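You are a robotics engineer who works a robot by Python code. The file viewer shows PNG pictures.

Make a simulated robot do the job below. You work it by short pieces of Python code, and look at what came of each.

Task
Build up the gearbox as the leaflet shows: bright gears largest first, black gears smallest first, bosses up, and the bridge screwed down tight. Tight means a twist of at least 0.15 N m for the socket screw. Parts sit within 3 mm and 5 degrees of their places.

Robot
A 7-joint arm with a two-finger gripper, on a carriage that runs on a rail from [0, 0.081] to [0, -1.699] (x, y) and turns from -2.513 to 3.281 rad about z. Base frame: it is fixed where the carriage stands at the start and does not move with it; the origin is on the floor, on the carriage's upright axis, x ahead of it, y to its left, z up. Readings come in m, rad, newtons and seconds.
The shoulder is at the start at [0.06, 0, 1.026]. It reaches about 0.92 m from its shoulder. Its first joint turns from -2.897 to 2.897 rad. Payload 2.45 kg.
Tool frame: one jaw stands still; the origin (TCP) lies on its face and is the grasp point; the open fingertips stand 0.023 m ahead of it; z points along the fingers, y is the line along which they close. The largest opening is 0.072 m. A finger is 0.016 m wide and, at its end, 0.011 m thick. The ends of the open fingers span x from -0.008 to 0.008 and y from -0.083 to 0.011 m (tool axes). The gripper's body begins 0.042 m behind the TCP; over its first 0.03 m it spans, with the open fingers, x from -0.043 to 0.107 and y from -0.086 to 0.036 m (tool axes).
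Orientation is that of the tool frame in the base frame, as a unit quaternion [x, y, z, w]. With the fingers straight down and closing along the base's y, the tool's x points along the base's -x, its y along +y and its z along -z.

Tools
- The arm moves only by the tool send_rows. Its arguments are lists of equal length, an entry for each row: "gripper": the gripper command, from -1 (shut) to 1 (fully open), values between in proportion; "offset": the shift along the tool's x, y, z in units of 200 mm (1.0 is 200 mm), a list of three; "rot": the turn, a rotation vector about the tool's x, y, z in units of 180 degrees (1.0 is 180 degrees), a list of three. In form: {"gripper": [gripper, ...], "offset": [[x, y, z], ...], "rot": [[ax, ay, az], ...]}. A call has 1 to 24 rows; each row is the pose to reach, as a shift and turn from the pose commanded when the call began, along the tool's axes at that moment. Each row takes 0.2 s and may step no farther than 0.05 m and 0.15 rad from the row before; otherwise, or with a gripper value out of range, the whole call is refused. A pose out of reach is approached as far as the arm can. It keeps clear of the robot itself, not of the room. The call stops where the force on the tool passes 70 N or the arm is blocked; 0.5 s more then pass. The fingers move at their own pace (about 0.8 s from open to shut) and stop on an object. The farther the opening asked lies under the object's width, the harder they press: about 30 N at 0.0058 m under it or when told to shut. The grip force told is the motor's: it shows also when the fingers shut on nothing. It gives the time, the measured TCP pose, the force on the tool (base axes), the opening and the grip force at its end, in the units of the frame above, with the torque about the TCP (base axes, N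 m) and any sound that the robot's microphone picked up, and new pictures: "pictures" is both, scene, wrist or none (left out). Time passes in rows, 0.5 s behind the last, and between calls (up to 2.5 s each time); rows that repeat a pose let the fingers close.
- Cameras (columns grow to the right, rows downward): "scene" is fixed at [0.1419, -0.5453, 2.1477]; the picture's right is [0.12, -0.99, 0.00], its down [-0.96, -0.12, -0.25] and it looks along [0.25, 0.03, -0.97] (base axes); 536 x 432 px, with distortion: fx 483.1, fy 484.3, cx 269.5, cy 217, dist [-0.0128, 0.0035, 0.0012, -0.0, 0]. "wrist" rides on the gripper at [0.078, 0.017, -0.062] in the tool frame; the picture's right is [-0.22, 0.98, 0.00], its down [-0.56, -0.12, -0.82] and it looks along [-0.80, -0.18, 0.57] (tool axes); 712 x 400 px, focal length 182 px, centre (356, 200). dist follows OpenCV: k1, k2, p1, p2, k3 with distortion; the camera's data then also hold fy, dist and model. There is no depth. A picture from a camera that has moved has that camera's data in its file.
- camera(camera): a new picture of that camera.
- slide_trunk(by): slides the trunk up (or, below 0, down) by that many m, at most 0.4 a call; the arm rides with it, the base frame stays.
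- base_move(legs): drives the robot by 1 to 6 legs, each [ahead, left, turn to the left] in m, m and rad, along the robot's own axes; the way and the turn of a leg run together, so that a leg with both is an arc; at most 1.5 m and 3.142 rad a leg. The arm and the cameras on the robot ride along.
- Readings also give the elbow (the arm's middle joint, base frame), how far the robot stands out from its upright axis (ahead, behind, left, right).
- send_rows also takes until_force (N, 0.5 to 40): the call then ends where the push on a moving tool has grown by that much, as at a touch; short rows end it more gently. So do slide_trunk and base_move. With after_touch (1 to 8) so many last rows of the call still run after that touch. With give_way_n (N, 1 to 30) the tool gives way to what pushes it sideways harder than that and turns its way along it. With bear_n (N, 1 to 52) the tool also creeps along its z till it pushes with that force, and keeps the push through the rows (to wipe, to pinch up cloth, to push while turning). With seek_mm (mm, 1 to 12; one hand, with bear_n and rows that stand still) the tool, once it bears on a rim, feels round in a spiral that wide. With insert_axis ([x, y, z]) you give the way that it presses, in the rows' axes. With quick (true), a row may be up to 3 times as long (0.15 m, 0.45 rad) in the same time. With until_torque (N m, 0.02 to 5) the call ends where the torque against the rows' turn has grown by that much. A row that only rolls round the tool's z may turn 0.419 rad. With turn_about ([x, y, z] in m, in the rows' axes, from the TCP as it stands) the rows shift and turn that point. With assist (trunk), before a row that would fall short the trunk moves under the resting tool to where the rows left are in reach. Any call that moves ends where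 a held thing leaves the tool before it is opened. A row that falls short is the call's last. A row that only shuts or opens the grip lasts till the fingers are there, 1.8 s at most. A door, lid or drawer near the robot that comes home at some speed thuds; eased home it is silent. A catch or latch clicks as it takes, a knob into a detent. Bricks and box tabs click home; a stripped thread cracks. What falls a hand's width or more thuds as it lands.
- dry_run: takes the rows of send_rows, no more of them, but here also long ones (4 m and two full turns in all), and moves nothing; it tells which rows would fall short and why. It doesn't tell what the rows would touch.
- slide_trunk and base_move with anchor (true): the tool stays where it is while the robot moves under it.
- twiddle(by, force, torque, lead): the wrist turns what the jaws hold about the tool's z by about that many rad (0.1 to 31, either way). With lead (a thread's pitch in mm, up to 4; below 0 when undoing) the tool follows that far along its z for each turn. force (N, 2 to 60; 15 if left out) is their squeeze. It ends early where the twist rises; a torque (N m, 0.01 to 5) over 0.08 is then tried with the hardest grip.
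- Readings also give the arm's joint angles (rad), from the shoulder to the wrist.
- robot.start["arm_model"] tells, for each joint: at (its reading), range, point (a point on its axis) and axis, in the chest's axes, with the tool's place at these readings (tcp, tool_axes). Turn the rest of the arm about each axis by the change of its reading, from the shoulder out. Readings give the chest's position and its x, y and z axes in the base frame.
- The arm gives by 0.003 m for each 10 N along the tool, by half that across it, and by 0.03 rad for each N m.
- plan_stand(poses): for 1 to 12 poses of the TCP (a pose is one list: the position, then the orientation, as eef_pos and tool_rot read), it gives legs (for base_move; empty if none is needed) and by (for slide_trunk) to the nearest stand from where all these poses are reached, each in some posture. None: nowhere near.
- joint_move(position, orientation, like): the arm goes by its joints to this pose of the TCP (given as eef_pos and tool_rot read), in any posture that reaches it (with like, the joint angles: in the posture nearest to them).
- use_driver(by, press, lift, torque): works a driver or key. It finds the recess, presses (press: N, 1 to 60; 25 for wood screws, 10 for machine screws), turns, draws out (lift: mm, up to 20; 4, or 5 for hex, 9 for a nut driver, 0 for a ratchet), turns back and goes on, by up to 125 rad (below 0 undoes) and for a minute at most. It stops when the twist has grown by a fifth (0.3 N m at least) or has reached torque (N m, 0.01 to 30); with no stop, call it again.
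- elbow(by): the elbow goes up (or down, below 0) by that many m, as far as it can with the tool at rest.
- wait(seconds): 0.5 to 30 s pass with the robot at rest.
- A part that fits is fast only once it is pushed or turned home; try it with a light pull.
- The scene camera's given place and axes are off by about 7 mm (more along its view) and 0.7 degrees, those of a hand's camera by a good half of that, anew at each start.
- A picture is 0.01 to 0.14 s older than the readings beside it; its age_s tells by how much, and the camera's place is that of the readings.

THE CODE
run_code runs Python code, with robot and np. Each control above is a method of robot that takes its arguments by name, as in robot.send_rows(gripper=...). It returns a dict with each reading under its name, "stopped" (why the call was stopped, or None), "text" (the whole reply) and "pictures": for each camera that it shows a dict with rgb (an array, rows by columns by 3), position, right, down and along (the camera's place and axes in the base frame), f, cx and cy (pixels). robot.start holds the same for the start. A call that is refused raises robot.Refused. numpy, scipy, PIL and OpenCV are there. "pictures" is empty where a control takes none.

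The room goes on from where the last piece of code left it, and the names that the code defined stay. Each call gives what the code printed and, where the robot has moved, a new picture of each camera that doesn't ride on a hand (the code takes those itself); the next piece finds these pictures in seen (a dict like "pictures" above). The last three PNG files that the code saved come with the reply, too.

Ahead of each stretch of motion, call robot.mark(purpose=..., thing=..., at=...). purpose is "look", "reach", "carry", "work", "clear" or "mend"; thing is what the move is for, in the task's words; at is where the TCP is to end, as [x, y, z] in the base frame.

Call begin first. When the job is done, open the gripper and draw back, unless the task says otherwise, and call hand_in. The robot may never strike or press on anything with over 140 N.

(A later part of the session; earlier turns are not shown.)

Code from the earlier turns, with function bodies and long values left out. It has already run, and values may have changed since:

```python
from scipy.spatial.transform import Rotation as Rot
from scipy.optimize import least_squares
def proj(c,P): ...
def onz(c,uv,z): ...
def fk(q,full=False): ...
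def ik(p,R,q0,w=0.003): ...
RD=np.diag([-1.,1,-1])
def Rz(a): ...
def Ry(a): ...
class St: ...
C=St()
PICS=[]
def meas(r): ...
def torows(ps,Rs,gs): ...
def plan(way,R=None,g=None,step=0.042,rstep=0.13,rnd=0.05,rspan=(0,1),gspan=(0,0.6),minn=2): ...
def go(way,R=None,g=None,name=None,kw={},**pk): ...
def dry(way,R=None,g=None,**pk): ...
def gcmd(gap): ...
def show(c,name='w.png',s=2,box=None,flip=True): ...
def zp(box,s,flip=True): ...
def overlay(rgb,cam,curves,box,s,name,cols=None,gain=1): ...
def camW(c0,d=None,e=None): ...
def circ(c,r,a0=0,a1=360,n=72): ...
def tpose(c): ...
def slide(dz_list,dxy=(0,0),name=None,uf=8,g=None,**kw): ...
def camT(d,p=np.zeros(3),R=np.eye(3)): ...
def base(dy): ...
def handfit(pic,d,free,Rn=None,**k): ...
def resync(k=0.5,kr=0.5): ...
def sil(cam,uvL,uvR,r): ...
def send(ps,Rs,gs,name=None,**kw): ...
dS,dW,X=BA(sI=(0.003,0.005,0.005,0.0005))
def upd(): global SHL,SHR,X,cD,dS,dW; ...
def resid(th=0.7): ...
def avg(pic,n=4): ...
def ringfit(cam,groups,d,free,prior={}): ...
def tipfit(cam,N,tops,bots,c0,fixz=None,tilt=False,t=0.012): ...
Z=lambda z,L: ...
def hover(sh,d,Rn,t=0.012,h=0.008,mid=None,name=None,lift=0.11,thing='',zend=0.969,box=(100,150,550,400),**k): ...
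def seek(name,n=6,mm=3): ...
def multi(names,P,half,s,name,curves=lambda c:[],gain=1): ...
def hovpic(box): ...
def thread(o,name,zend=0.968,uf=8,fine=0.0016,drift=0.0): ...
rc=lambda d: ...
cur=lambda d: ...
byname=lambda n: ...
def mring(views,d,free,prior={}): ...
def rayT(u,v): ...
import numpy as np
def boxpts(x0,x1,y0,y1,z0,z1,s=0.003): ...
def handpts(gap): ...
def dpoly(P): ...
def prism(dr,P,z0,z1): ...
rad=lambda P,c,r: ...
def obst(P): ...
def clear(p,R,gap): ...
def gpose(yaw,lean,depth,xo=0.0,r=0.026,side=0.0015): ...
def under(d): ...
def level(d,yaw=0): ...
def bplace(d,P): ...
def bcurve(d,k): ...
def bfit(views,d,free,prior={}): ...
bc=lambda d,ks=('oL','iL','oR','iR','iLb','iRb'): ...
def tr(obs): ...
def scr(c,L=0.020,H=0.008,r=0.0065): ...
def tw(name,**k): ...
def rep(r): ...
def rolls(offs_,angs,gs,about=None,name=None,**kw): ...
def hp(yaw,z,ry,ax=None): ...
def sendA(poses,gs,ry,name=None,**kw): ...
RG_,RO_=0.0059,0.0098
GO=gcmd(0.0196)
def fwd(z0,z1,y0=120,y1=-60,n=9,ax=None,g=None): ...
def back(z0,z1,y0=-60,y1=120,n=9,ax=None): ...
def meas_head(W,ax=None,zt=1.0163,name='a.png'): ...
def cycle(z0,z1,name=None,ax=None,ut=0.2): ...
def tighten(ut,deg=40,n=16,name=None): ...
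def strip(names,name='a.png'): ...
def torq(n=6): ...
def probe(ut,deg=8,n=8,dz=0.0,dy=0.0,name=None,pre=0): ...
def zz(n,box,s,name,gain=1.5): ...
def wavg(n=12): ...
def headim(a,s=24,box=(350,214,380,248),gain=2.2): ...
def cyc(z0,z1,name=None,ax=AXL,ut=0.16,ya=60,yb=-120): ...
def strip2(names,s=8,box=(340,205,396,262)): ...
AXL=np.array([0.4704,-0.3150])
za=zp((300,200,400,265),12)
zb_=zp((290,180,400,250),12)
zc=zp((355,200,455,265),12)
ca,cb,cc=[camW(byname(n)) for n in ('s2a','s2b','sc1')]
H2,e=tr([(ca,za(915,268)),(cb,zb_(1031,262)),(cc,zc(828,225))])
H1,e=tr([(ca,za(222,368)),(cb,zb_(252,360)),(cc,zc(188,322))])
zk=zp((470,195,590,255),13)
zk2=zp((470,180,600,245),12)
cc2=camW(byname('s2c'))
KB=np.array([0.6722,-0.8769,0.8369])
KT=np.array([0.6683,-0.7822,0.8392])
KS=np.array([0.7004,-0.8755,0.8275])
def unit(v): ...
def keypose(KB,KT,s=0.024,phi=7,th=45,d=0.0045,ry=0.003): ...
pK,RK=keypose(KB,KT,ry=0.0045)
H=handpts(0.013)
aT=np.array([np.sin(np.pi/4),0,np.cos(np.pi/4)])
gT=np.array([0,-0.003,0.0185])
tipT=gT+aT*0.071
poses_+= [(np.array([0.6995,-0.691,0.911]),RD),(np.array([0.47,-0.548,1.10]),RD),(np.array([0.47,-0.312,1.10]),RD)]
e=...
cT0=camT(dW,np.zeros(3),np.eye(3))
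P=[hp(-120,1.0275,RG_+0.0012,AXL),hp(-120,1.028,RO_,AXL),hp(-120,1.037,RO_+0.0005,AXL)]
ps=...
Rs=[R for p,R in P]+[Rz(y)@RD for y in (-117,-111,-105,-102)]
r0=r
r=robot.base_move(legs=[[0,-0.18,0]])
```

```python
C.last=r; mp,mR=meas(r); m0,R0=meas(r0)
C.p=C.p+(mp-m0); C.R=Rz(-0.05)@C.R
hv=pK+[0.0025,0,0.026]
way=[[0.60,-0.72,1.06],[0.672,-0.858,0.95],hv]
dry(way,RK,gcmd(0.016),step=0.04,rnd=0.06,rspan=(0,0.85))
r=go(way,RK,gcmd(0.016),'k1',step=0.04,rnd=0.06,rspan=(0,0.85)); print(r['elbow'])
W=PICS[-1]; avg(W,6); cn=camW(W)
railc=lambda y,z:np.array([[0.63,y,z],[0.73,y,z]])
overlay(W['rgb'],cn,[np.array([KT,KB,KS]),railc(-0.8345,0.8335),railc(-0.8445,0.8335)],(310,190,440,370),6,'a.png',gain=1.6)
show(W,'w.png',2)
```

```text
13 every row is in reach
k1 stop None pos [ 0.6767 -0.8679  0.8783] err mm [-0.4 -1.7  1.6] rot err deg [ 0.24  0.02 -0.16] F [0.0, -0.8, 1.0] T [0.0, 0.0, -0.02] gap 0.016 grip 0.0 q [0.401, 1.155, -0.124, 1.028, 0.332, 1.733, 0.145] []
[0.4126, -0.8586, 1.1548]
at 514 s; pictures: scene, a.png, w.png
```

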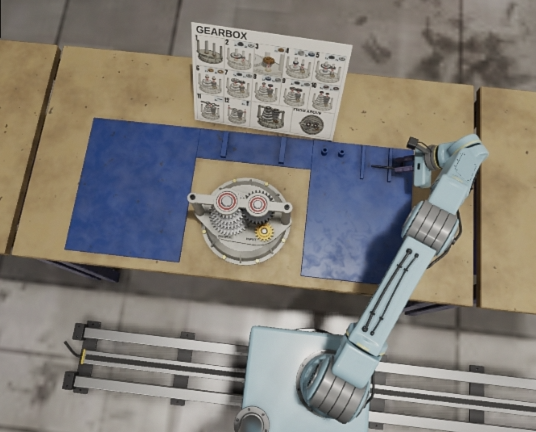

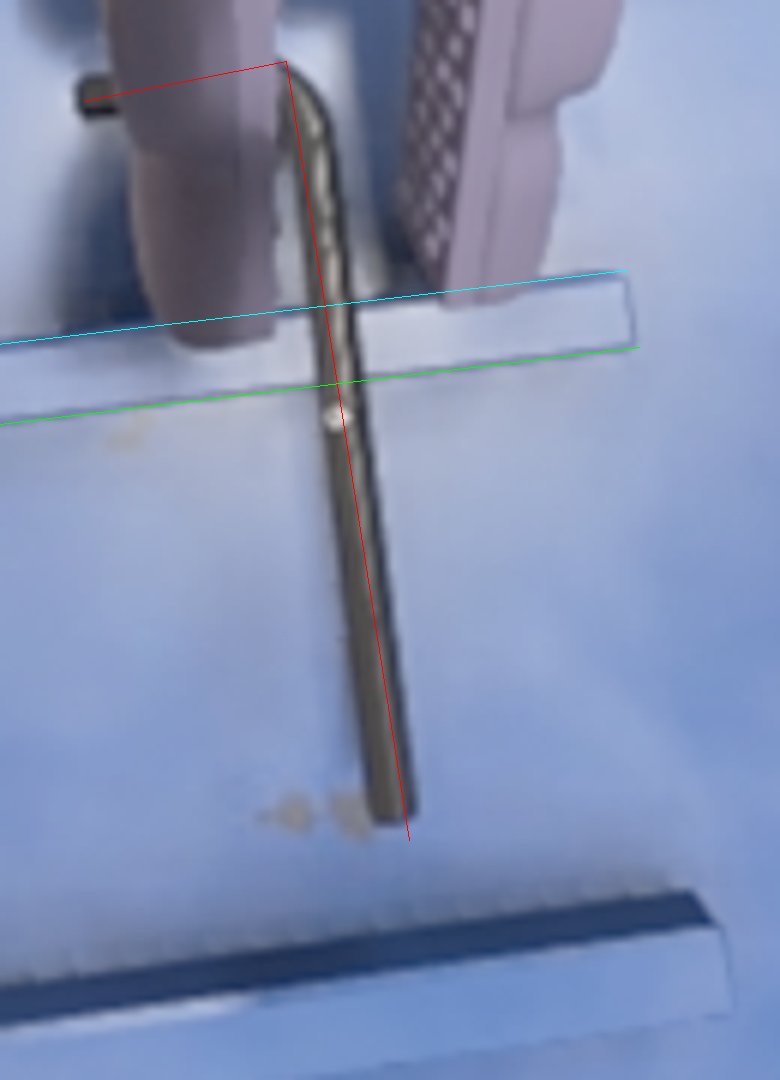

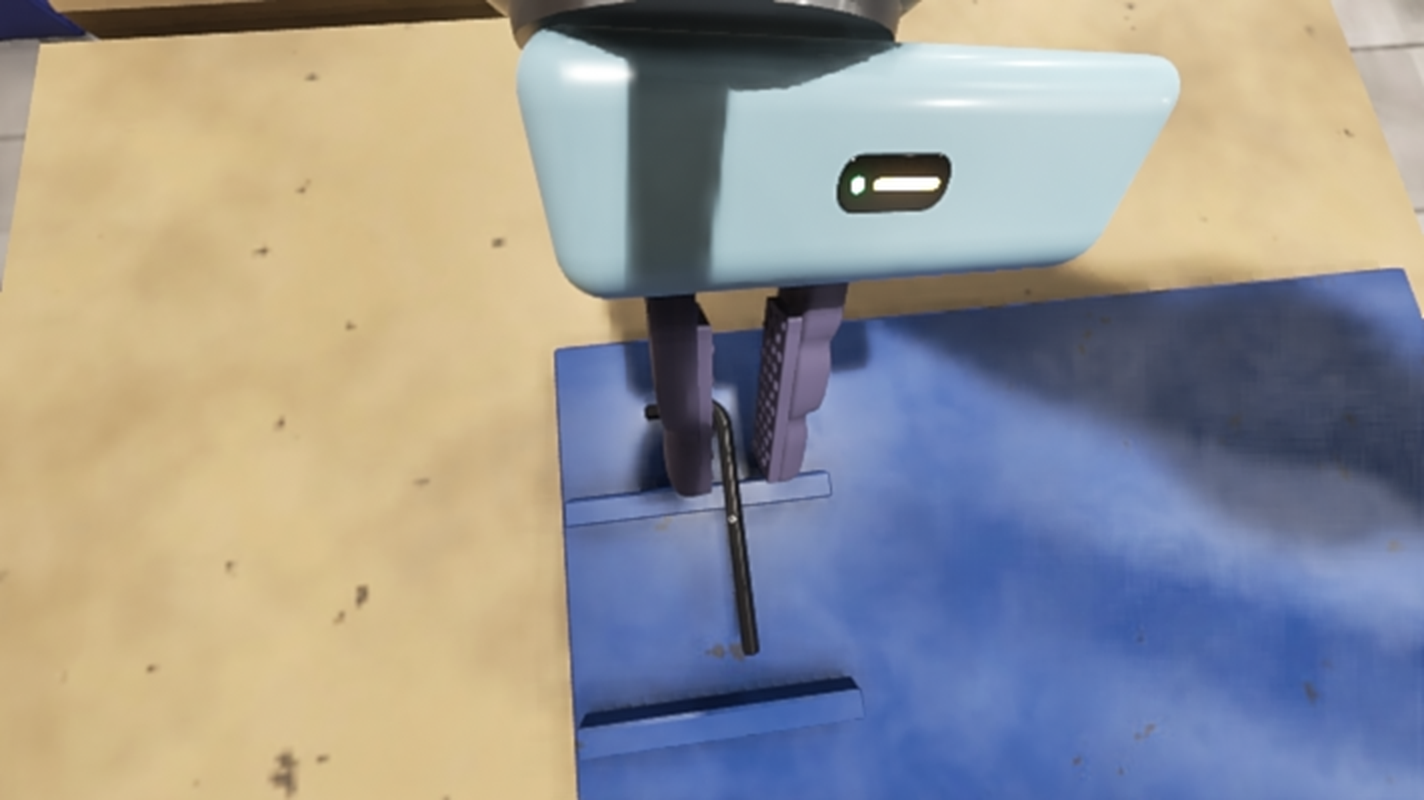

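```python
z=zp((310,190,440,370),6); W=byname('k1'); cn=camW(W)
print(tr([(cn,z(393,821)),(ca,zk(213,584)),(cc2,zk2(320,535))]))
print(onz(cn,[z(393,821)],0.8385),onz(cn,[z(337,360)],0.837),onz(cn,[z(318,160)],0.8365),onz(cn,[z(80,97)],0.8285))
print('width',np.linalg.norm(np.diff(onz(cn,[z(350,660),z(398,655)],0.838),axis=0)))
overlay(W['rgb'],cn,[],(315,190,385,260),14,'a.png',gain=1.6)
```

```text
(array([ 0.6697, -0.7842,  0.8383]), [array([-0.3,  0.2]), array([-0. ,  0.2]), array([ 0.4, -0. ])])
[[ 0.67   -0.7842  0.8385]] [[ 0.6701 -0.838   0.837 ]] [[ 0.6695 -0.8635  0.8365]] [[ 0.7008 -0.8761  0.8285]]
width 0.00591967403403506
at 514 s; pictures: a.png
```

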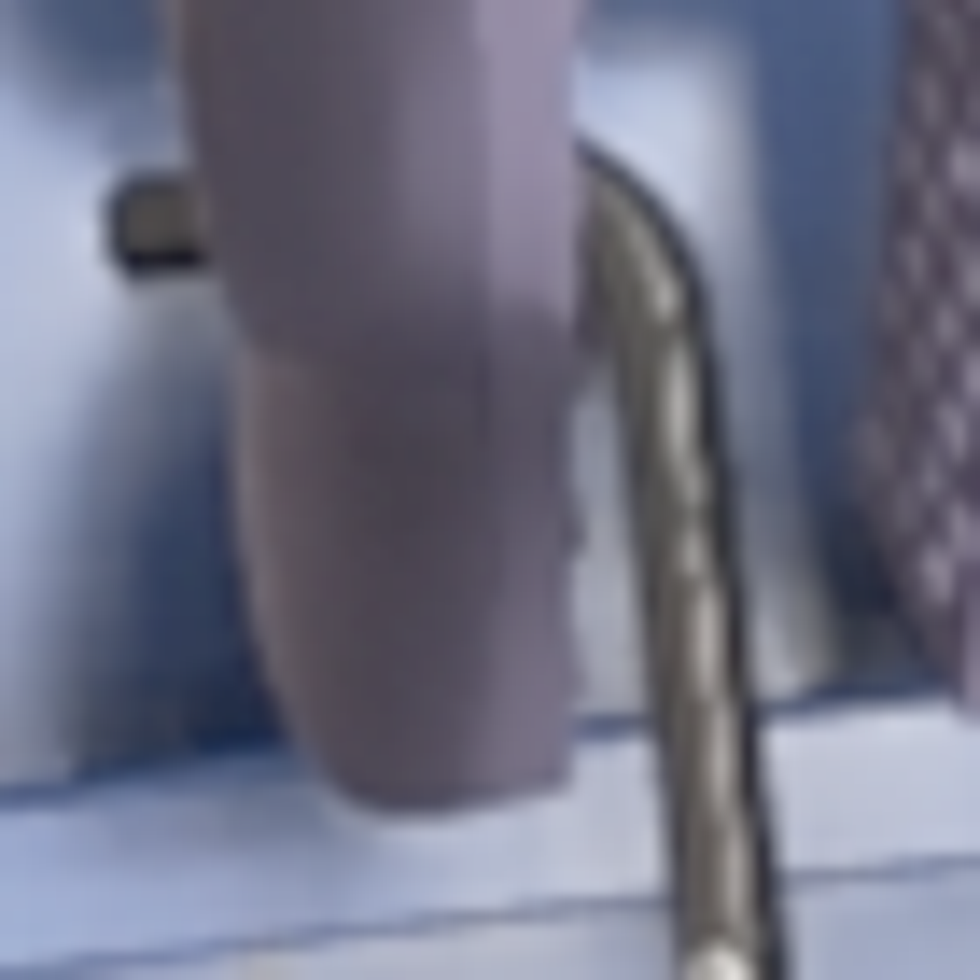

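```python
KB=np.array([0.6697,-0.8762,0.8362]); KT=np.array([0.6699,-0.7842,0.8383]); KS=np.array([0.7005,-0.8760,0.8280])
pK,RK=keypose(KB,KT,s=0.0235,d=0.0042,ry=0.0052); p0,R0=tpose(byname('k1')); bias=C.p-p0; print(pK,bias)
tgt=pK+bias*[1,0.5,0]
ps,Rs,gs=plan([tgt+[0.0008,0,0.013],tgt],RK,gcmd(0.0135),step=0.007,rnd=0.008,rspan=(0,0.5),gspan=(0.2,0.9))
r=send(ps,Rs,gs,'k2',until_force=5)
W=PICS[-1]; avg(W,6); cn=camW(W)
overlay(W['rgb'],cn,[np.array([KT,KB,KS]),railc(-0.8345,0.8335),railc(-0.8445,0.8335)],(315,190,405,280),11,'a.png',gain=1.6)
p0,R0=tpose(W); print('key in hand',R0.T@(KB+unit(KT-KB)*0.0235-p0))
```

```text
[ 0.6733 -0.8663  0.8503] [ 0.0003  0.0012 -0.0008]
k2 stop None pos [ 0.6704 -0.8665  0.8498] err mm [-3.1 -0.8 -0.5] rot err deg [ 0.27 -0.04 -0.15] F [-0.2, -0.1, -0.5] T [0.0, -0.01, -0.02] gap 0.0138 grip 0.0 q [0.403, 1.171, -0.127, 1.086, 0.408, 1.642, 0.15] []
key in hand [-0.0001 -0.0034  0.019 ]
at 516 s; pictures: scene, a.png
```

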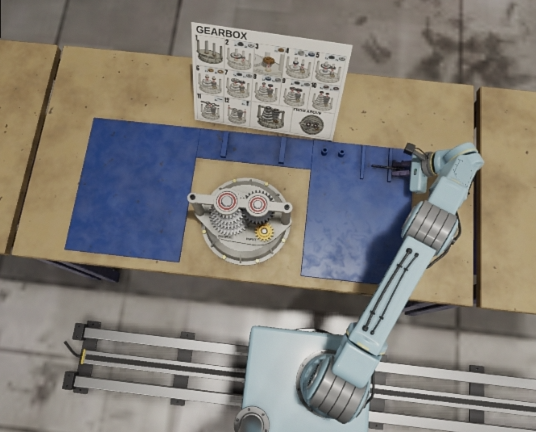

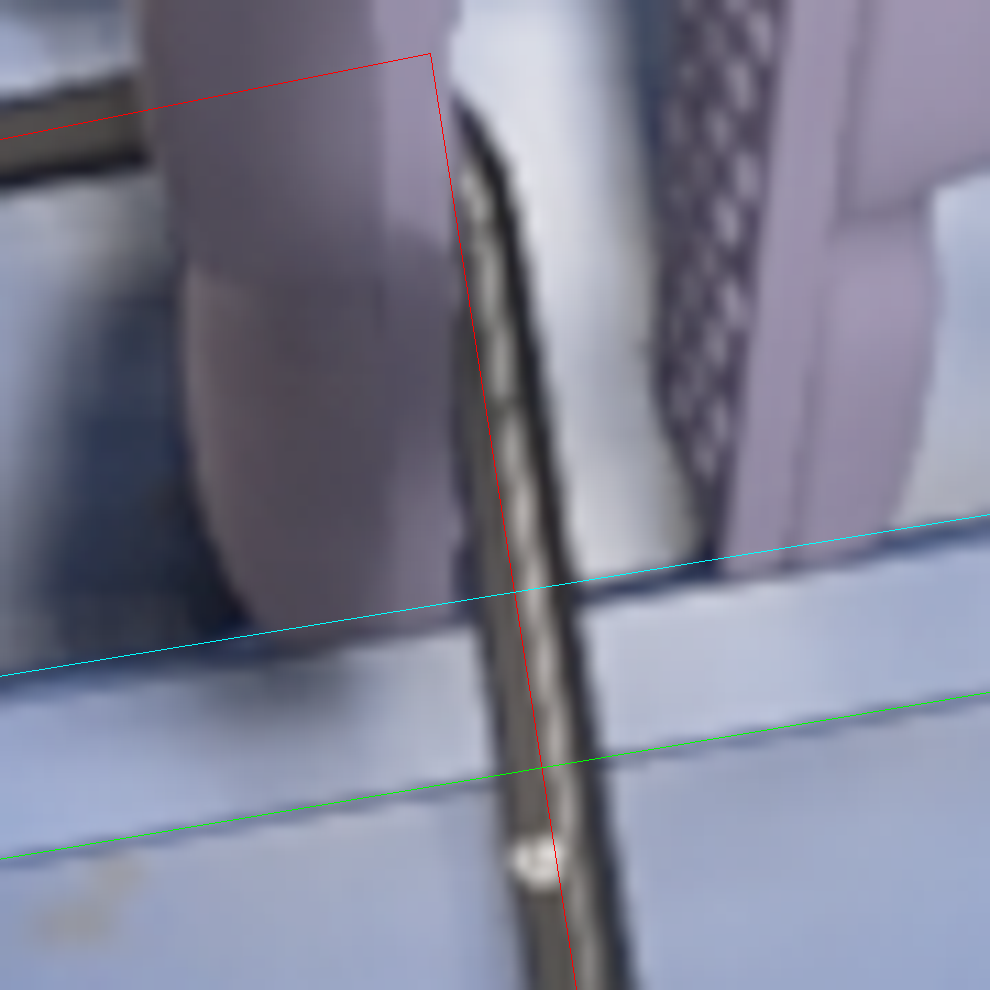

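```python
t=C.p-C.R[:,1]*0.0004
r=send([t,t,t],[C.R]*3,[gcmd(0.009),gcmd(0.004),-1],'k3')
W=PICS[-1]; avg(W,6); cn=camW(W)
overlay(W['rgb'],cn,[np.array([KT,KB,KS]),railc(-0.8345,0.8335),railc(-0.8445,0.8335)],(300,185,430,385),5,'a.png',gain=1.6)
```

```text
k3 stop None pos [ 0.6703 -0.8666  0.8498] err mm [-2.8 -0.9 -0.4] rot err deg [ 0.27 -0.04 -0.15] F [0.7, 0.0, -0.8] T [0.02, 0.0, 0.03] gap 0.0068 grip 6.7 q [0.403, 1.171, -0.127, 1.086, 0.408, 1.642, 0.15] ['mean force: [-0.02, -0.06, 0.02]']
at 522 s; pictures: scene, a.png
```

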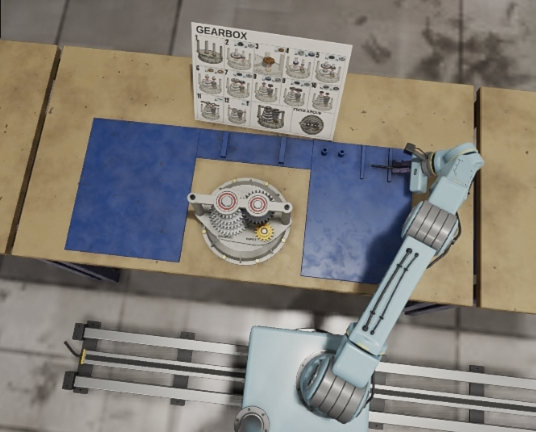

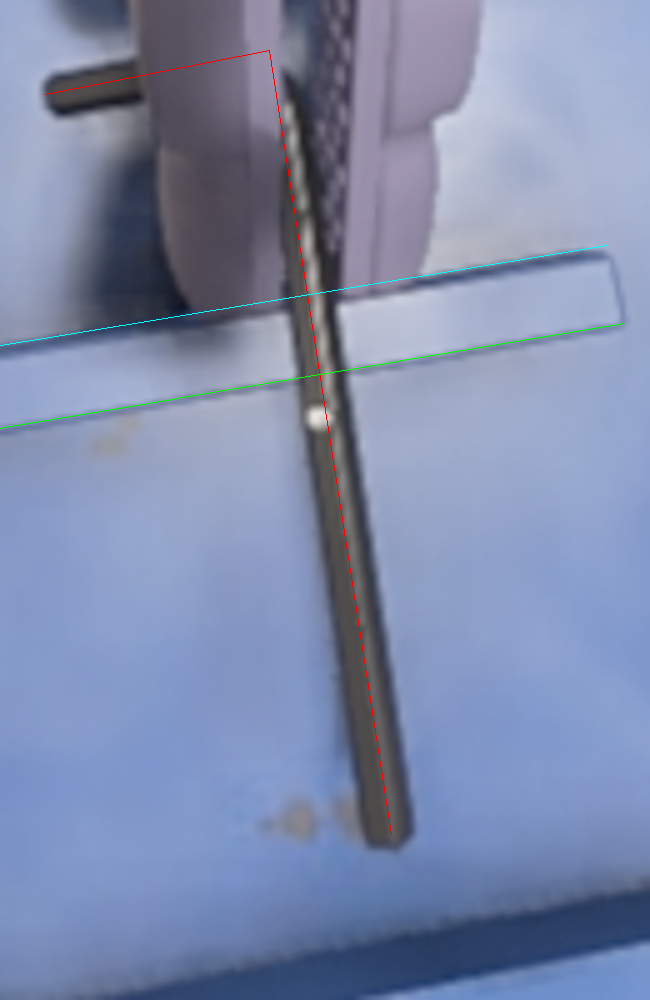

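```python
print(r['text'])
rr=robot.camera(camera='wrist'); print(rr['text'][:600]); print([k for k in rr])
```

```text
time_s: 522.4
eef_pos: [0.6703, -0.8666, 0.8498]
tool_rot: [0.634, 0.663, 0.32, -0.238]
contact_force: [0.7, 0.0, -0.8]
mean force: [-0.02, -0.06, 0.02]
torque: [0.02, 0.0, 0.03]
finger_gap: 0.0068
grip_force: 6.7
joint angles: [0.403, 1.171, -0.127, 1.086, 0.408, 1.642, 0.15]
elbow: [0.4161, -0.8619, 1.1438]
joints allow a turn about the tool's z of: [3.665, -3.84]
trunk travel left (down, up): [-0.509, 0.081]
robot x, y, heading: [-0.0027, -0.7034, 0.002]
stands out: [0.713, 0.228, 0.997, 1.204]
chest position: [-0.0007, -0.7068, 1.0255]
chest axes: [[1.0, 0.005, 0.0], [-0.005, 1.0, 0.0], [0.0, 0.0, 1.0]]
taken
['stopped', 'text', 'taken', 'pictures']
at 522 s; pictures: none, as the robot has not moved
```

```python
robot.mark(purpose='carry',thing='hex key (stand it in the empty holder to take it from behind)',at=[0.6955,-0.6812,0.911])
p=C.p.copy()
r=send([p+[0,0,0.002],p+[0,0,0.005],p+[0,0,0.009]],[C.R]*3,[-1]*3,'k4')
W=PICS[-1]; avg(W,6); cn=camW(W)
p3,R3=tpose(byname('k3')); KH=[R3.T@(x-p3) for x in (KT,KB,KS)]; print(KH)
overlay(W['rgb'],cT0,[np.array(KH)],(300,185,430,385),5,'a.png',gain=1.6)
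```

```text
k4 stop None pos [ 0.6716 -0.8673  0.8599] err mm [-1.5 -1.6  0.7] rot err deg [ 0.27 -0.04 -0.15] F [0.6, 0.9, 0.2] T [-0.01, -0.03, 0.01] gap 0.0068 grip 7.2 q [0.401, 1.155, -0.127, 1.091, 0.4, 1.651, 0.155] []
[array([ 0.0482, -0.0033,  0.0677]), array([-0.0166, -0.0031,  0.0024]), array([-0.025 ,  0.0264,  0.0109])]
at 523 s; pictures: scene, a.png
```

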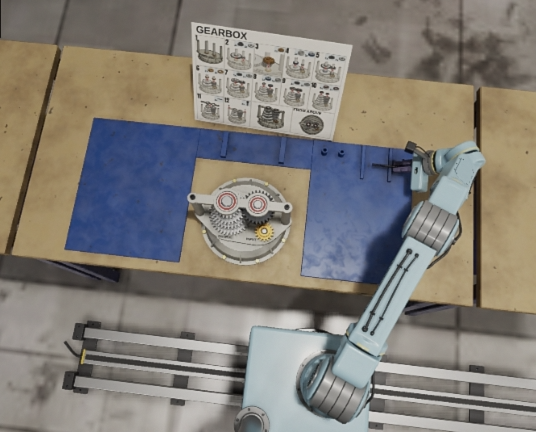

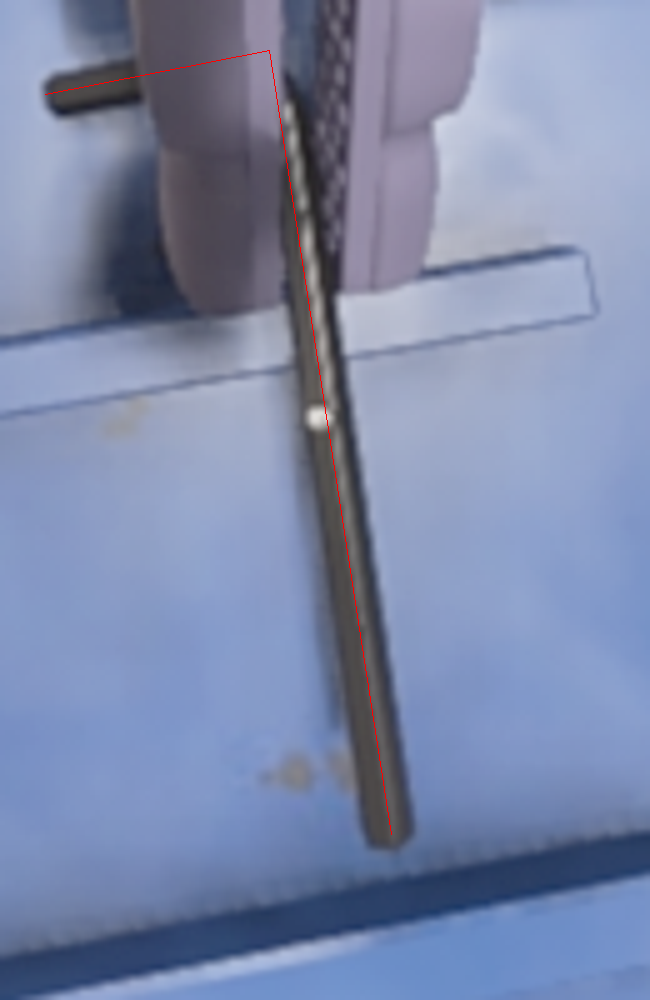

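```python
tipK=KH[0].copy(); aH=unit(KH[0]-KH[1]); print(aH)
def upright(R,a):  # smallest turn of R that points the hand's vector a straight down
    v=R@a; w=np.cross(v,[0,0,-1.]); return Rot.from_rotvec(w/max(np.linalg.norm(w),1e-12)*np.arctan2(np.linalg.norm(w),-v[2])).as_matrix()@R
RH=upright(Rz(-60)@Ry(-45)@RD,aH)
def tipplan(way,R,tip,g=None,step=0.04,rstep=0.13,rspan=(0,1),rnd=0.03,gspan=(0,0.6)):
    """rounded path of a point that rides with the tool"""
    keepp=C.p.copy(); s=step
    while True:
        C.p=keepp+C.R@tip
        try: ts,Rs,gs=plan(way,R,g,step=s,rstep=rstep,rnd=rnd,rspan=rspan,gspan=gspan)
        finally: C.p=keepp
        ps=[t-Rr@tip for t,Rr in zip(ts,Rs)]
        if np.linalg.norm(np.diff([C.p]+ps,axis=0),axis=1).max()<=step: return ps,Rs,gs
        s*=0.85
ps,Rs,gs=tipplan([[0.675,-0.775,0.878],[0.695,-0.705,0.878],[H2[0],H2[1],0.859]],RH,tipK,rspan=(0.08,0.92))
H=handpts(0.007); print(len(ps))
for p,R in zip(ps,Rs):
    print(np.round(p,3),np.round(p+R@tipK,3),{k:round(((p+Q@R.T)[:,2].min()-0.8255)*1e3) for k,Q in H.items()})
print(robot.dry_run(**torows(ps,Rs,gs))['text'])
```

```text
[ 0.7047 -0.0019  0.7095]
17
[ 0.674 -0.865  0.863] [ 0.672 -0.782  0.851] {'fix': 16, 'mov': 14, 'body': 25, 'cam': 82, 'wrist': 49}
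[ 0.675 -0.862  0.873] [ 0.673 -0.78   0.858] {'fix': 25, 'mov': 23, 'body': 36, 'cam': 92, 'wrist': 62}
[ 0.678 -0.855  0.889] [ 0.674 -0.776  0.864] {'fix': 40, 'mov': 38, 'body': 57, 'cam': 108, 'wrist': 88}
[ 0.68  -0.847  0.903] [ 0.676 -0.771  0.869] {'fix': 54, 'mov': 51, 'body': 78, 'cam': 123, 'wrist': 113}
[ 0.683 -0.837  0.916] [ 0.678 -0.766  0.873] {'fix': 67, 'mov': 64, 'body': 97, 'cam': 135, 'wrist': 135}
[ 0.685 -0.824  0.927] [ 0.679 -0.759  0.876] {'fix': 78, 'mov': 75, 'body': 114, 'cam': 145, 'wrist': 154}
[ 0.687 -0.811  0.936] [ 0.682 -0.752  0.878] {'fix': 87, 'mov': 84, 'body': 129, 'cam': 152, 'wrist': 170}
[ 0.689 -0.796  0.943] [ 0.684 -0.745  0.878] {'fix': 95, 'mov': 92, 'body': 142, 'cam': 157, 'wrist': 182}
[ 0.691 -0.781  0.949] [ 0.686 -0.738  0.878] {'fix': 100, 'mov': 97, 'body': 149, 'cam': 153, 'wrist': 187}
[ 0.692 -0.765  0.954] [ 0.688 -0.731  0.878] {'fix': 104, 'mov': 102, 'body': 151, 'cam': 144, 'wrist': 187}
[ 0.693 -0.749  0.957] [ 0.69  -0.724  0.877] {'fix': 107, 'mov': 105, 'body': 152, 'cam': 134, 'wrist': 183}
[ 0.693 -0.732  0.958] [ 0.692 -0.717  0.876] {'fix': 108, 'mov': 106, 'body': 151, 'cam': 122, 'wrist': 176}
[ 0.694 -0.716  0.957] [ 0.694 -0.71   0.874] {'fix': 108, 'mov': 106, 'body': 147, 'cam': 108, 'wrist': 165}
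[ 0.694 -0.7    0.953] [ 0.696 -0.704  0.87 ] {'fix': 105, 'mov': 104, 'body': 142, 'cam': 93, 'wrist': 152}
[ 0.694 -0.686  0.948] [ 0.698 -0.699  0.866] {'fix': 100, 'mov': 100, 'body': 134, 'cam': 77, 'wrist': 137}
[ 0.695 -0.682  0.943] [ 0.699 -0.696  0.861] {'fix': 96, 'mov': 96, 'body': 130, 'cam': 72, 'wrist': 132}
[ 0.695 -0.681  0.941] [ 0.699 -0.694  0.859] {'fix': 94, 'mov': 94, 'body': 128, 'cam': 70, 'wrist': 130}
every row is in reach
at 523 s; pictures: scene
```

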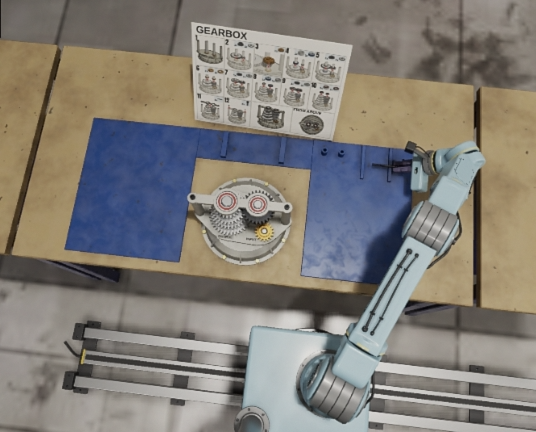

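```python
r=send(ps,Rs,gs,'k5'); print(r['elbow'])
W=PICS[-1]; avg(W,6); cn=camW(W); p0,R0=tpose(W)
overlay(W['rgb'],cn,[np.array([p0+R0@k for k in KH]),circ(H2,0.0045),circ(H2,0.0085)],(300,185,430,400),5,'a.png',gain=1.6)
show(W,'w.png',2)
```

```text
k5 stop None pos [ 0.6944 -0.6812  0.941 ] err mm [-1.  -0.4 -0. ] rot err deg [-0.01  0.09  0.06] F [0.0, -0.7, 0.3] T [-0.01, 0.01, 0.01] gap 0.0068 grip 7.2 q [-0.773, 1.096, -1.011, 1.503, 0.017, 0.672, 0.995] []
[0.347, -0.4683, 1.1922]
at 527 s; pictures: scene, a.png, w.png
```

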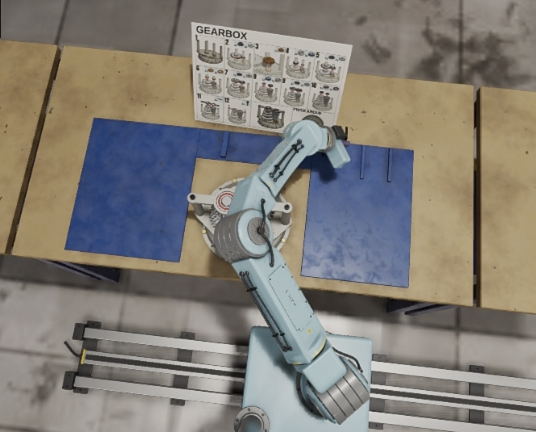

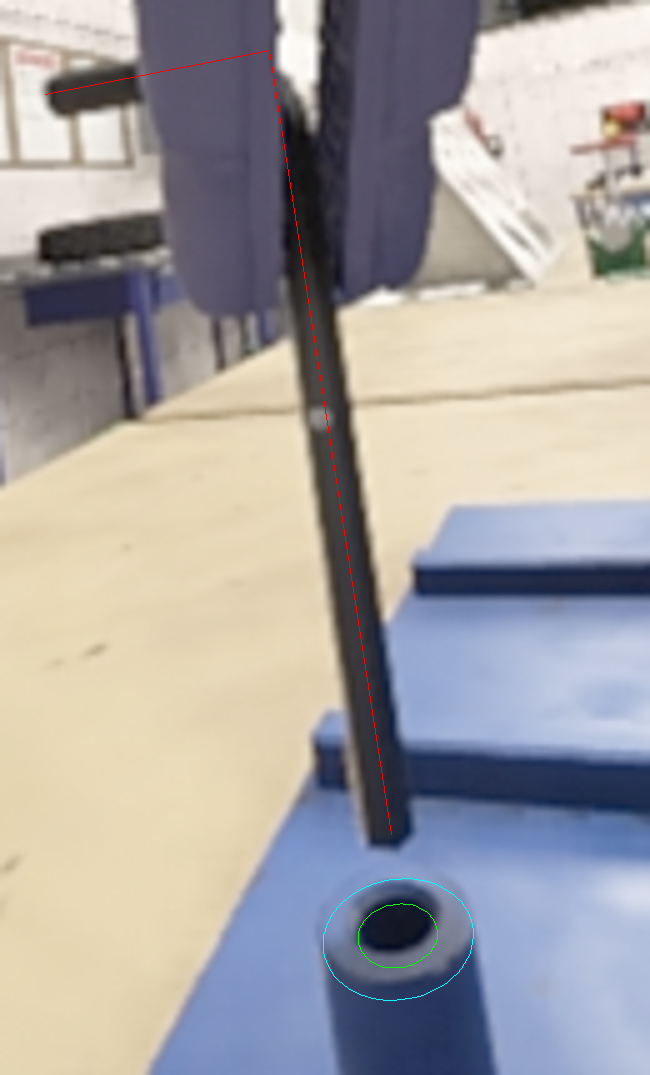

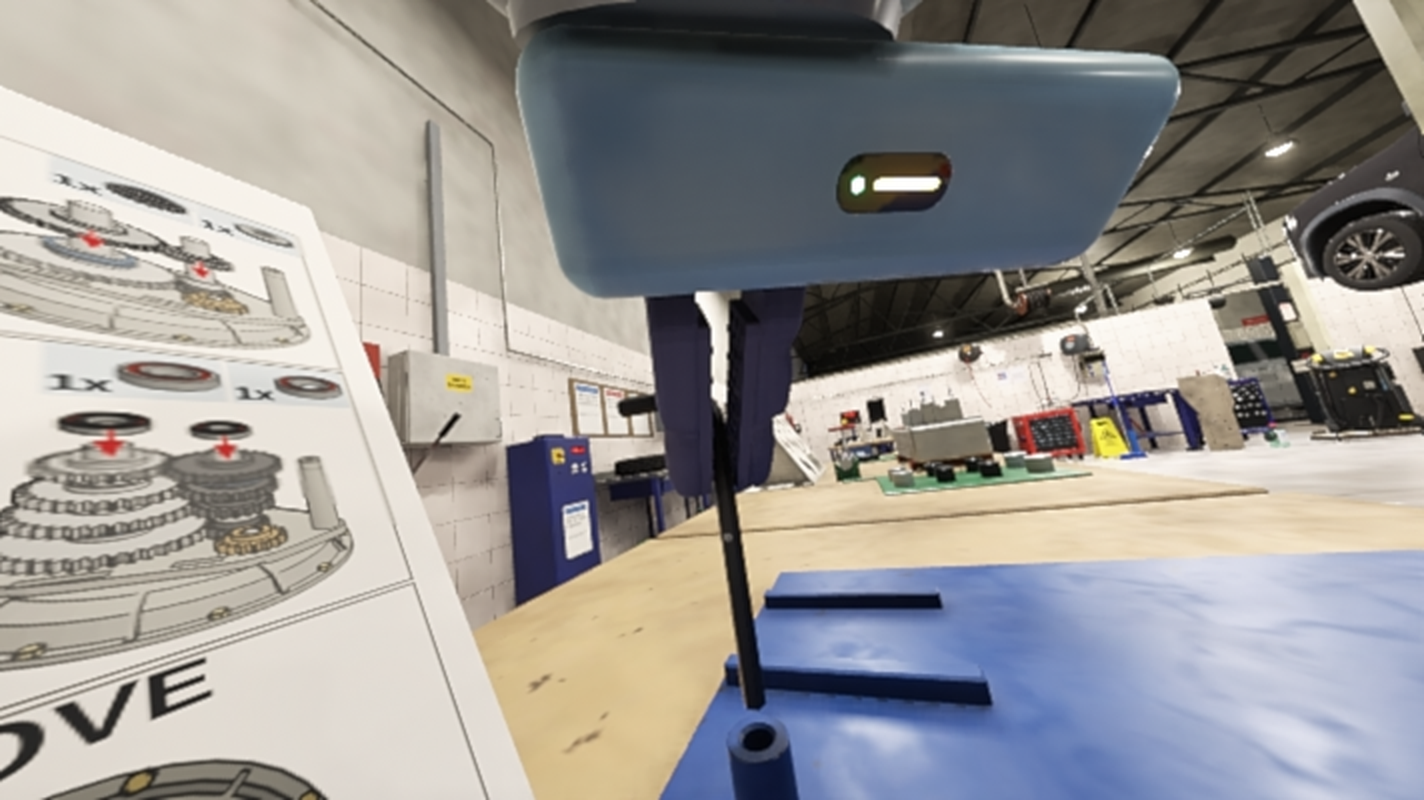

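```python
W=byname('k5'); cn=camW(W); p0,R0=tpose(W)
overlay(W['rgb'],cn,[],(355,340,405,400),16,'a.png',gain=1.6)
z=zp((300,185,430,400),5)
obsH=[(ca,za(915,268)),(cb,zb_(1031,262)),(cc,zc(828,225)),(cn,z(397,921))]
print(tr(obsH))
for zz_ in (0.8488,0.8495,0.8502): print(onz(cn,[z(397,921)],zz_), [np.round(onz(c,[uv],zz_)[0,:2],4) for c,uv in obsH[:3]])
tw_=p0+R0@tipK; print('tip',tw_,onz(cn,[z(387,830)],tw_[2]), cn['position'])
```

```text
(array([ 0.699 , -0.6939,  0.8495]), [array([ 0.1, -0.1]), array([ 0.2, -0.7]), array([-0.5,  1.5]), array([-0.6, -1.7])])
[[ 0.7    -0.6959  0.8488]] [array([ 0.6998, -0.6943]), array([ 0.7007, -0.6946]), array([ 0.6979, -0.6929])]
[[ 0.6996 -0.6949  0.8495]] [array([ 0.6991, -0.694 ]), array([ 0.6998, -0.6943]), array([ 0.6972, -0.6923])]
[[ 0.6992 -0.694   0.8502]] [array([ 0.6984, -0.6938]), array([ 0.6989, -0.694 ]), array([ 0.6965, -0.6918])]
tip [ 0.6983 -0.6941  0.8591] [[ 0.699  -0.6947  0.8591]] [ 0.6579 -0.5855  0.9299]
at 527 s; pictures: a.png
```

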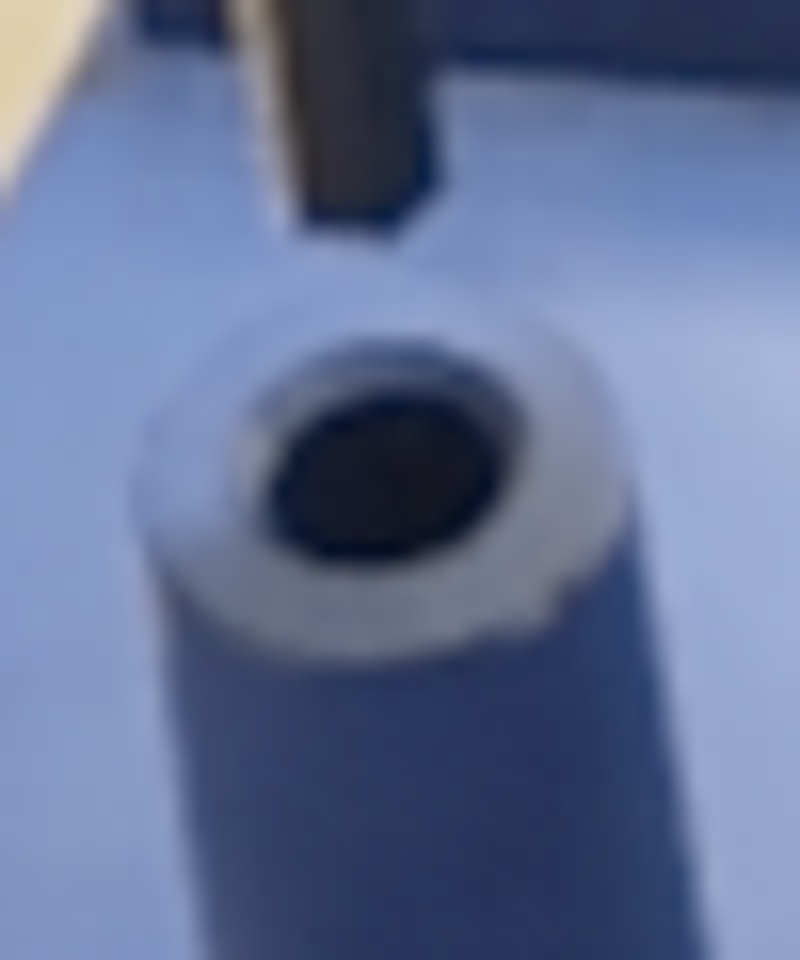

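```python
r=slide([0.003,0.006,0.009,0.012,0.016,0.020,0.024,0.027,0.030,0.032,0.034,0.0355],dxy=(0.0005,0),name='k6',uf=3)
W=PICS[-1]; avg(W,6); cn=camW(W); p0,R0=tpose(W); print('tip',p0+R0@tipK)
overlay(W['rgb'],cn,[np.array([p0+R0@k for k in KH]),circ(H2,0.0045),circ(H2,0.0085)],(300,185,430,400),5,'a.png',gain=1.6)
```

```text
k6 stop None pos [ 0.6963 -0.6831  0.9062] err mm [ 0.4 -2.3  0.7] rot err deg [ 0.03 -0.06  0.12] F [0.0, -0.1, 2.0] T [-0.05, -0.01, -0.01] gap 0.0068 grip 8.1 q [-0.761, 1.15, -0.986, 1.506, 0.051, 0.621, 1.031] []
tip [ 0.7001 -0.6956  0.8243]
at 530 s; pictures: scene, a.png
```

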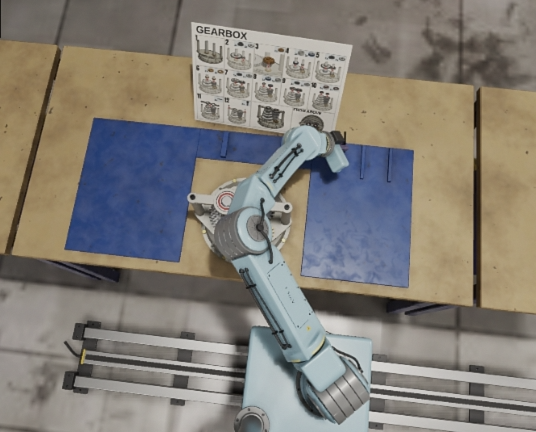

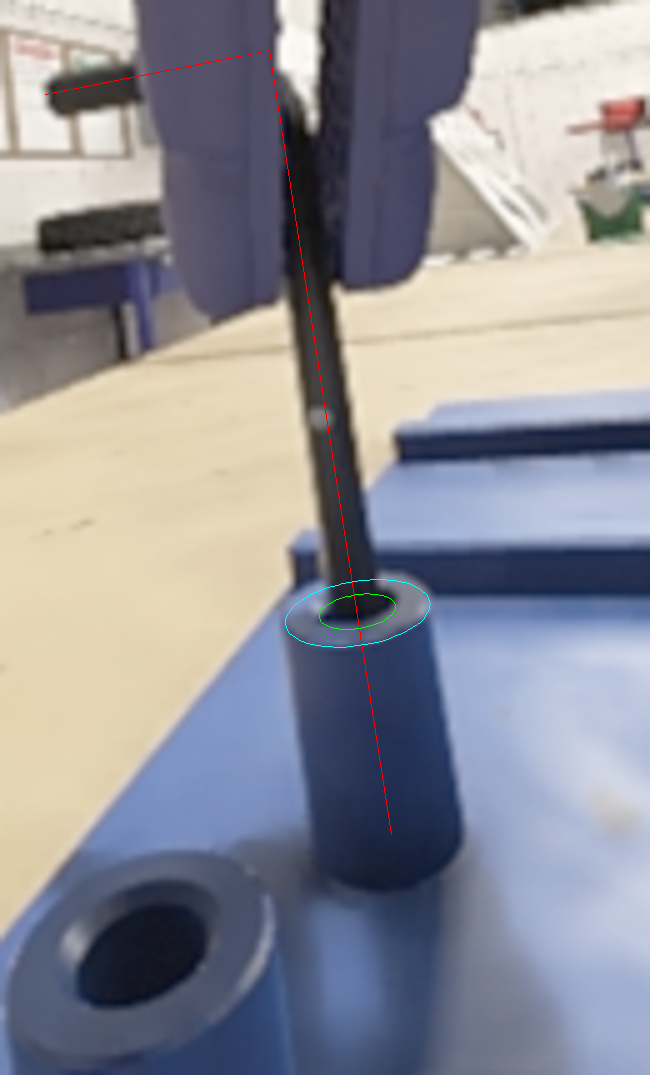

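```python
POSE_H=(C.p.copy(),C.R.copy())
robot.mark(purpose='reach',thing='hex key (from behind, at its bend)',at=[0.70,-0.691,0.911])
p=C.p+[0,0,0.0008]; y=C.R[:,1]; zt=C.R[:,2]
ps=[p+y*0.0005,p+y*0.002,p+y*0.004-zt*0.003,p+y*0.006-zt*0.010,p+y*0.007-zt*0.020,p+y*0.007-zt*0.028+[0,0,0.003]]
r=send(ps,[C.R]*6,[gcmd(0.014),gcmd(0.018),gcmd(0.022),gcmd(0.022),gcmd(0.022),gcmd(0.022)],'k7')
W=PICS[-1]; avg(W,6); cn=camW(W); p6,R6=tpose(byname('k6'))
KW=np.array([p6+R6@k for k in KH]); print(KW)
overlay(W['rgb'],cn,[KW,circ(H2,0.0045),circ(H2,0.0085)],(300,200,440,380),6,'a.png',gain=1.6)
```

```text
k7 stop None pos [ 0.6917 -0.6609  0.9304] err mm [-0.4 -0.6  1.2] rot err deg [-0.01  0.09  0.06] F [0.1, 0.4, -0.3] T [0.01, 0.05, 0.01] gap 0.0215 grip 0.0 q [-0.808, 1.119, -1.012, 1.503, 0.023, 0.686, 1.023] []
[[ 0.7001 -0.6956  0.8243]
 [ 0.7001 -0.6954  0.9163]
 [ 0.7316 -0.6909  0.9162]]
at 532 s; pictures: scene, a.png
```

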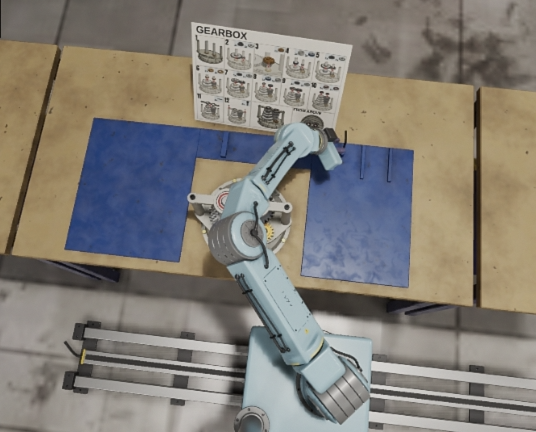

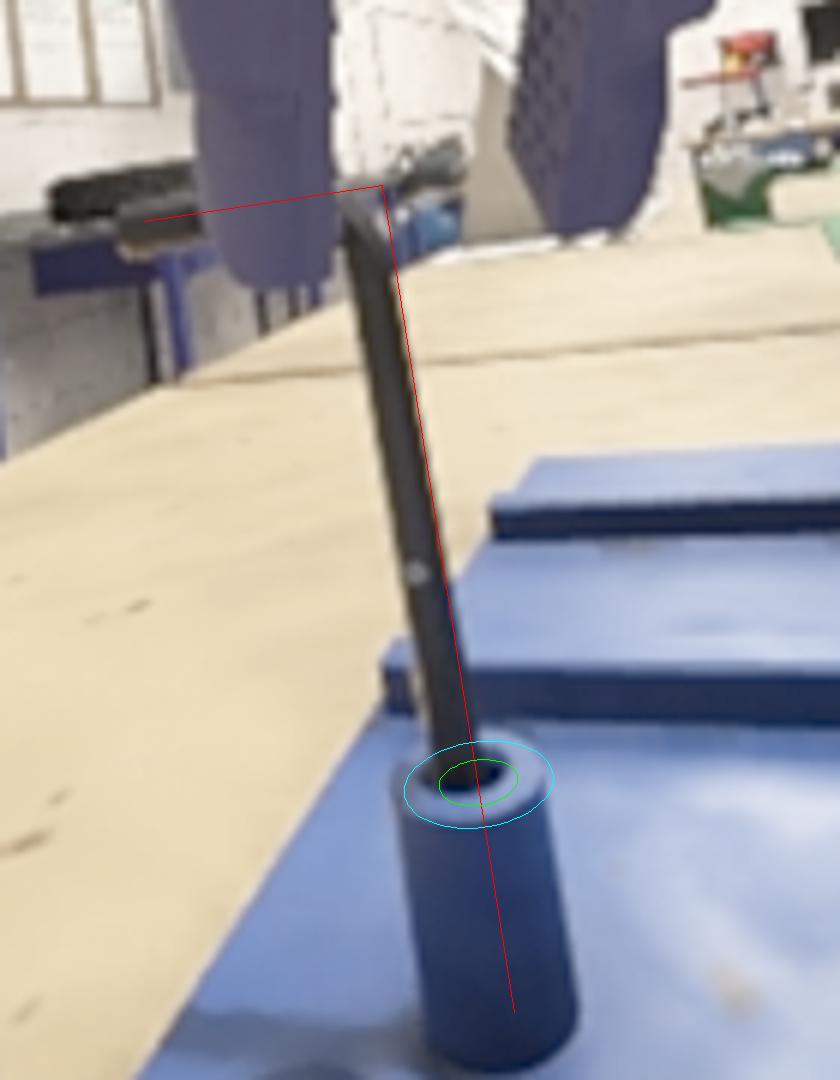

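```python
z7=zp((300,200,440,380),6); c7=cn
RG2=Rz(8)@RD
top=np.array([0.7022,-0.6945,0.917])
hv=top-RG2@np.array([0.002,-0.009,0.032])
ps,Rs,gs=plan([[0.695,-0.668,0.958],[0.701,-0.682,0.962],hv],RG2,gcmd(0.020),step=0.03,rnd=0.02,rspan=(0.05,0.9))
keypts=np.r_[np.linspace(KW[0],KW[1],40),np.linspace(KW[1],KW[2],15)]+[0.002,0.001,0]
from scipy.spatial import cKDTree
H=handpts(0.021); tree=cKDTree(keypts)
print([round(min(tree.query(p+Q@R.T)[0].min() for Q in H.values())*1e3-3.5) for p,R in zip(ps,Rs)], hv)
r=send(ps,Rs,gs,'k8'); print(r['elbow'])
W=PICS[-1]; avg(W,6); cn=camW(W)
overlay(W['rgb'],cn,[KW+[0.002,0.001,0],circ(H2,0.0045),circ(H2,0.0085)],(320,200,410,320),9,'a.png',gain=1.6)
```

```text
[12, 13, 13, 14, 15, 16, 18, 20, 20, 20, 17, 14, 11, 10] [ 0.7029 -0.6853  0.949 ]
k8 stop None pos [ 0.7021 -0.6858  0.9495] err mm [-0.8 -0.5  0.5] rot err deg [ 0.11  0.12 -0.2 ] F [-0.1, 0.1, -1.1] T [0.01, -0.04, 0.0] gap 0.0203 grip 0.0 q [-0.105, 0.897, -0.159, 1.175, -0.213, 1.274, -0.55] []
[0.3964, -0.6714, 1.25]
at 535 s; pictures: scene, a.png
```

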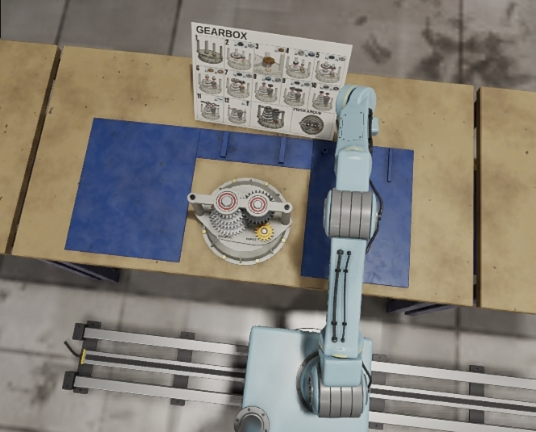

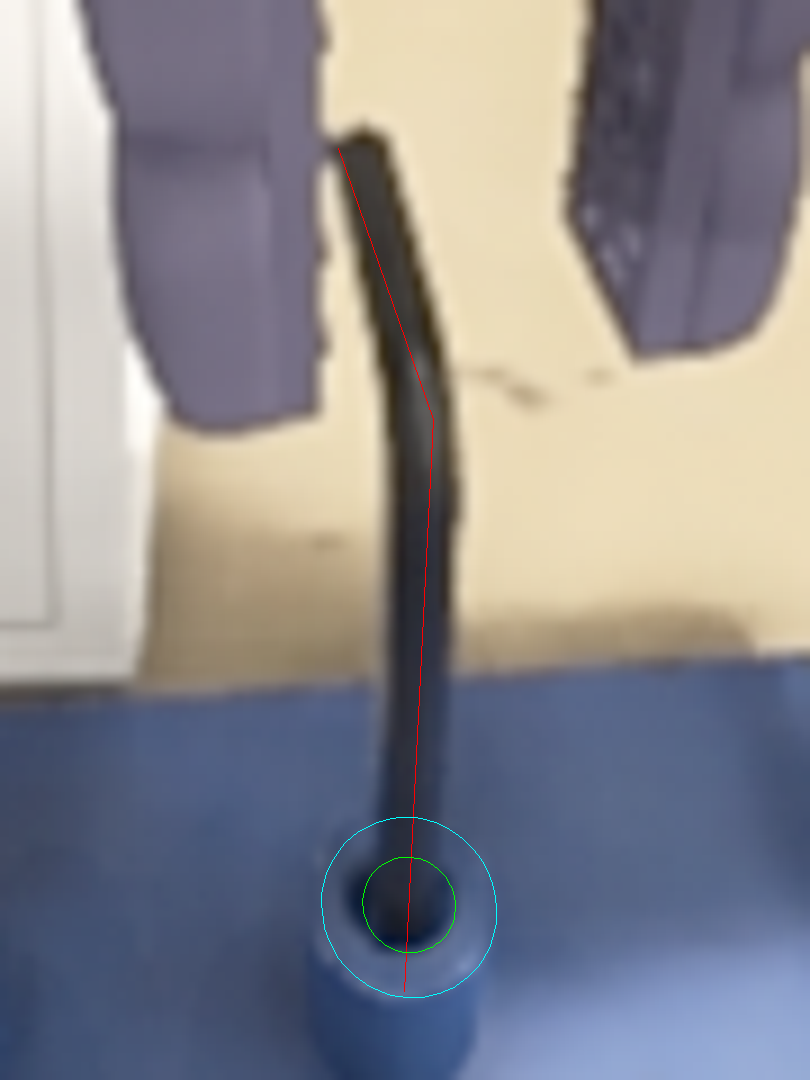

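```python
z8=zp((320,200,410,320),9); c8=camW(byname('k8'))
def segres(cam,A,B,uv):
    a,b=proj(cam,[A,B]); n=np.array([b[1]-a[1],a[0]-b[0]]); n/=np.linalg.norm(n); return [(np.array(u)-a)@n for u in uv]
def keymodel(x):
    T=np.array([x[0],x[1],0.8252]); up=unit([x[2],x[3],1]); Bn=T+up*x[5]
    s=np.array([np.cos(x[4]),np.sin(x[4]),0]); s=unit(s-up*(s@up)); return T,Bn,Bn+s*x[6]
def shifted(c,d): c=dict(c); c['position']=c['position']+d; return c
def f(x):
    T,Bn,S=keymodel(x); a=shifted(c7,x[7:10]); b=shifted(c8,x[10:13])
    return np.r_[segres(a,T,Bn,Z(z7,[(372,280),(386,380),(419,572),(453,755)])),segres(b,T,Bn,Z(z8,[(422,520),(419,650),(411,800),(405,900)])),
      segres(b,Bn,S,Z(z8,[(365,165),(385,240),(405,320)])),proj(a,S)[0]-z7(122,228),proj(b,S)[0]-z8(360,152),
      proj(a,H2)[0]-z7(471,773),proj(b,H2)[0]-z8(400,903),x[7:13]/0.003,(x[5]-0.092)/0.002,(x[6]-0.0317)/0.002]
s=least_squares(f,np.r_[0.7,-0.694,0,0,0.1,0.092,0.0317,np.zeros(6)]); x=s.x; print(x,np.round(s.fun,1))
T,Bn,S=keymodel(x); print(T,Bn,S,'lean deg',np.degrees(x[2:4]),'az',np.degrees(x[4]))
p8,R8=tpose(byname('k8')); p8=p8+x[10:13]; print('bend in hand',R8.T@(Bn-p8),R8.T@(S-p8),R8.T@(T-p8))
```

```text
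[ 0.7008 -0.6946  0.0259 -0.0045  0.07    0.0907  0.0323 -0.0008 -0.     -0.0008 -0.0004 -0.0006  0.0009] [-0.5  0.1  0.3  0.   0.3 -0.1 -0.1  0.  -0.1 -0.1 -0.  -0.3  0.1 -0.   0.3  0.1 -0.2 -0.2 -0.2 -0.3 -0.  -0.3 -0.1 -0.2  0.3 -0.6  0.3]
[ 0.7008 -0.6946  0.8252] [ 0.7031 -0.695   0.9159] [ 0.7353 -0.6927  0.915 ] lean deg [ 1.4838 -0.2573] az 4.008049164930549
bend in hand [-0.0001 -0.0091  0.0345] [-0.0323 -0.0113  0.0353] [ 0.0022 -0.0085  0.1252]
at 535 s; pictures: none, as the robot has not moved
```

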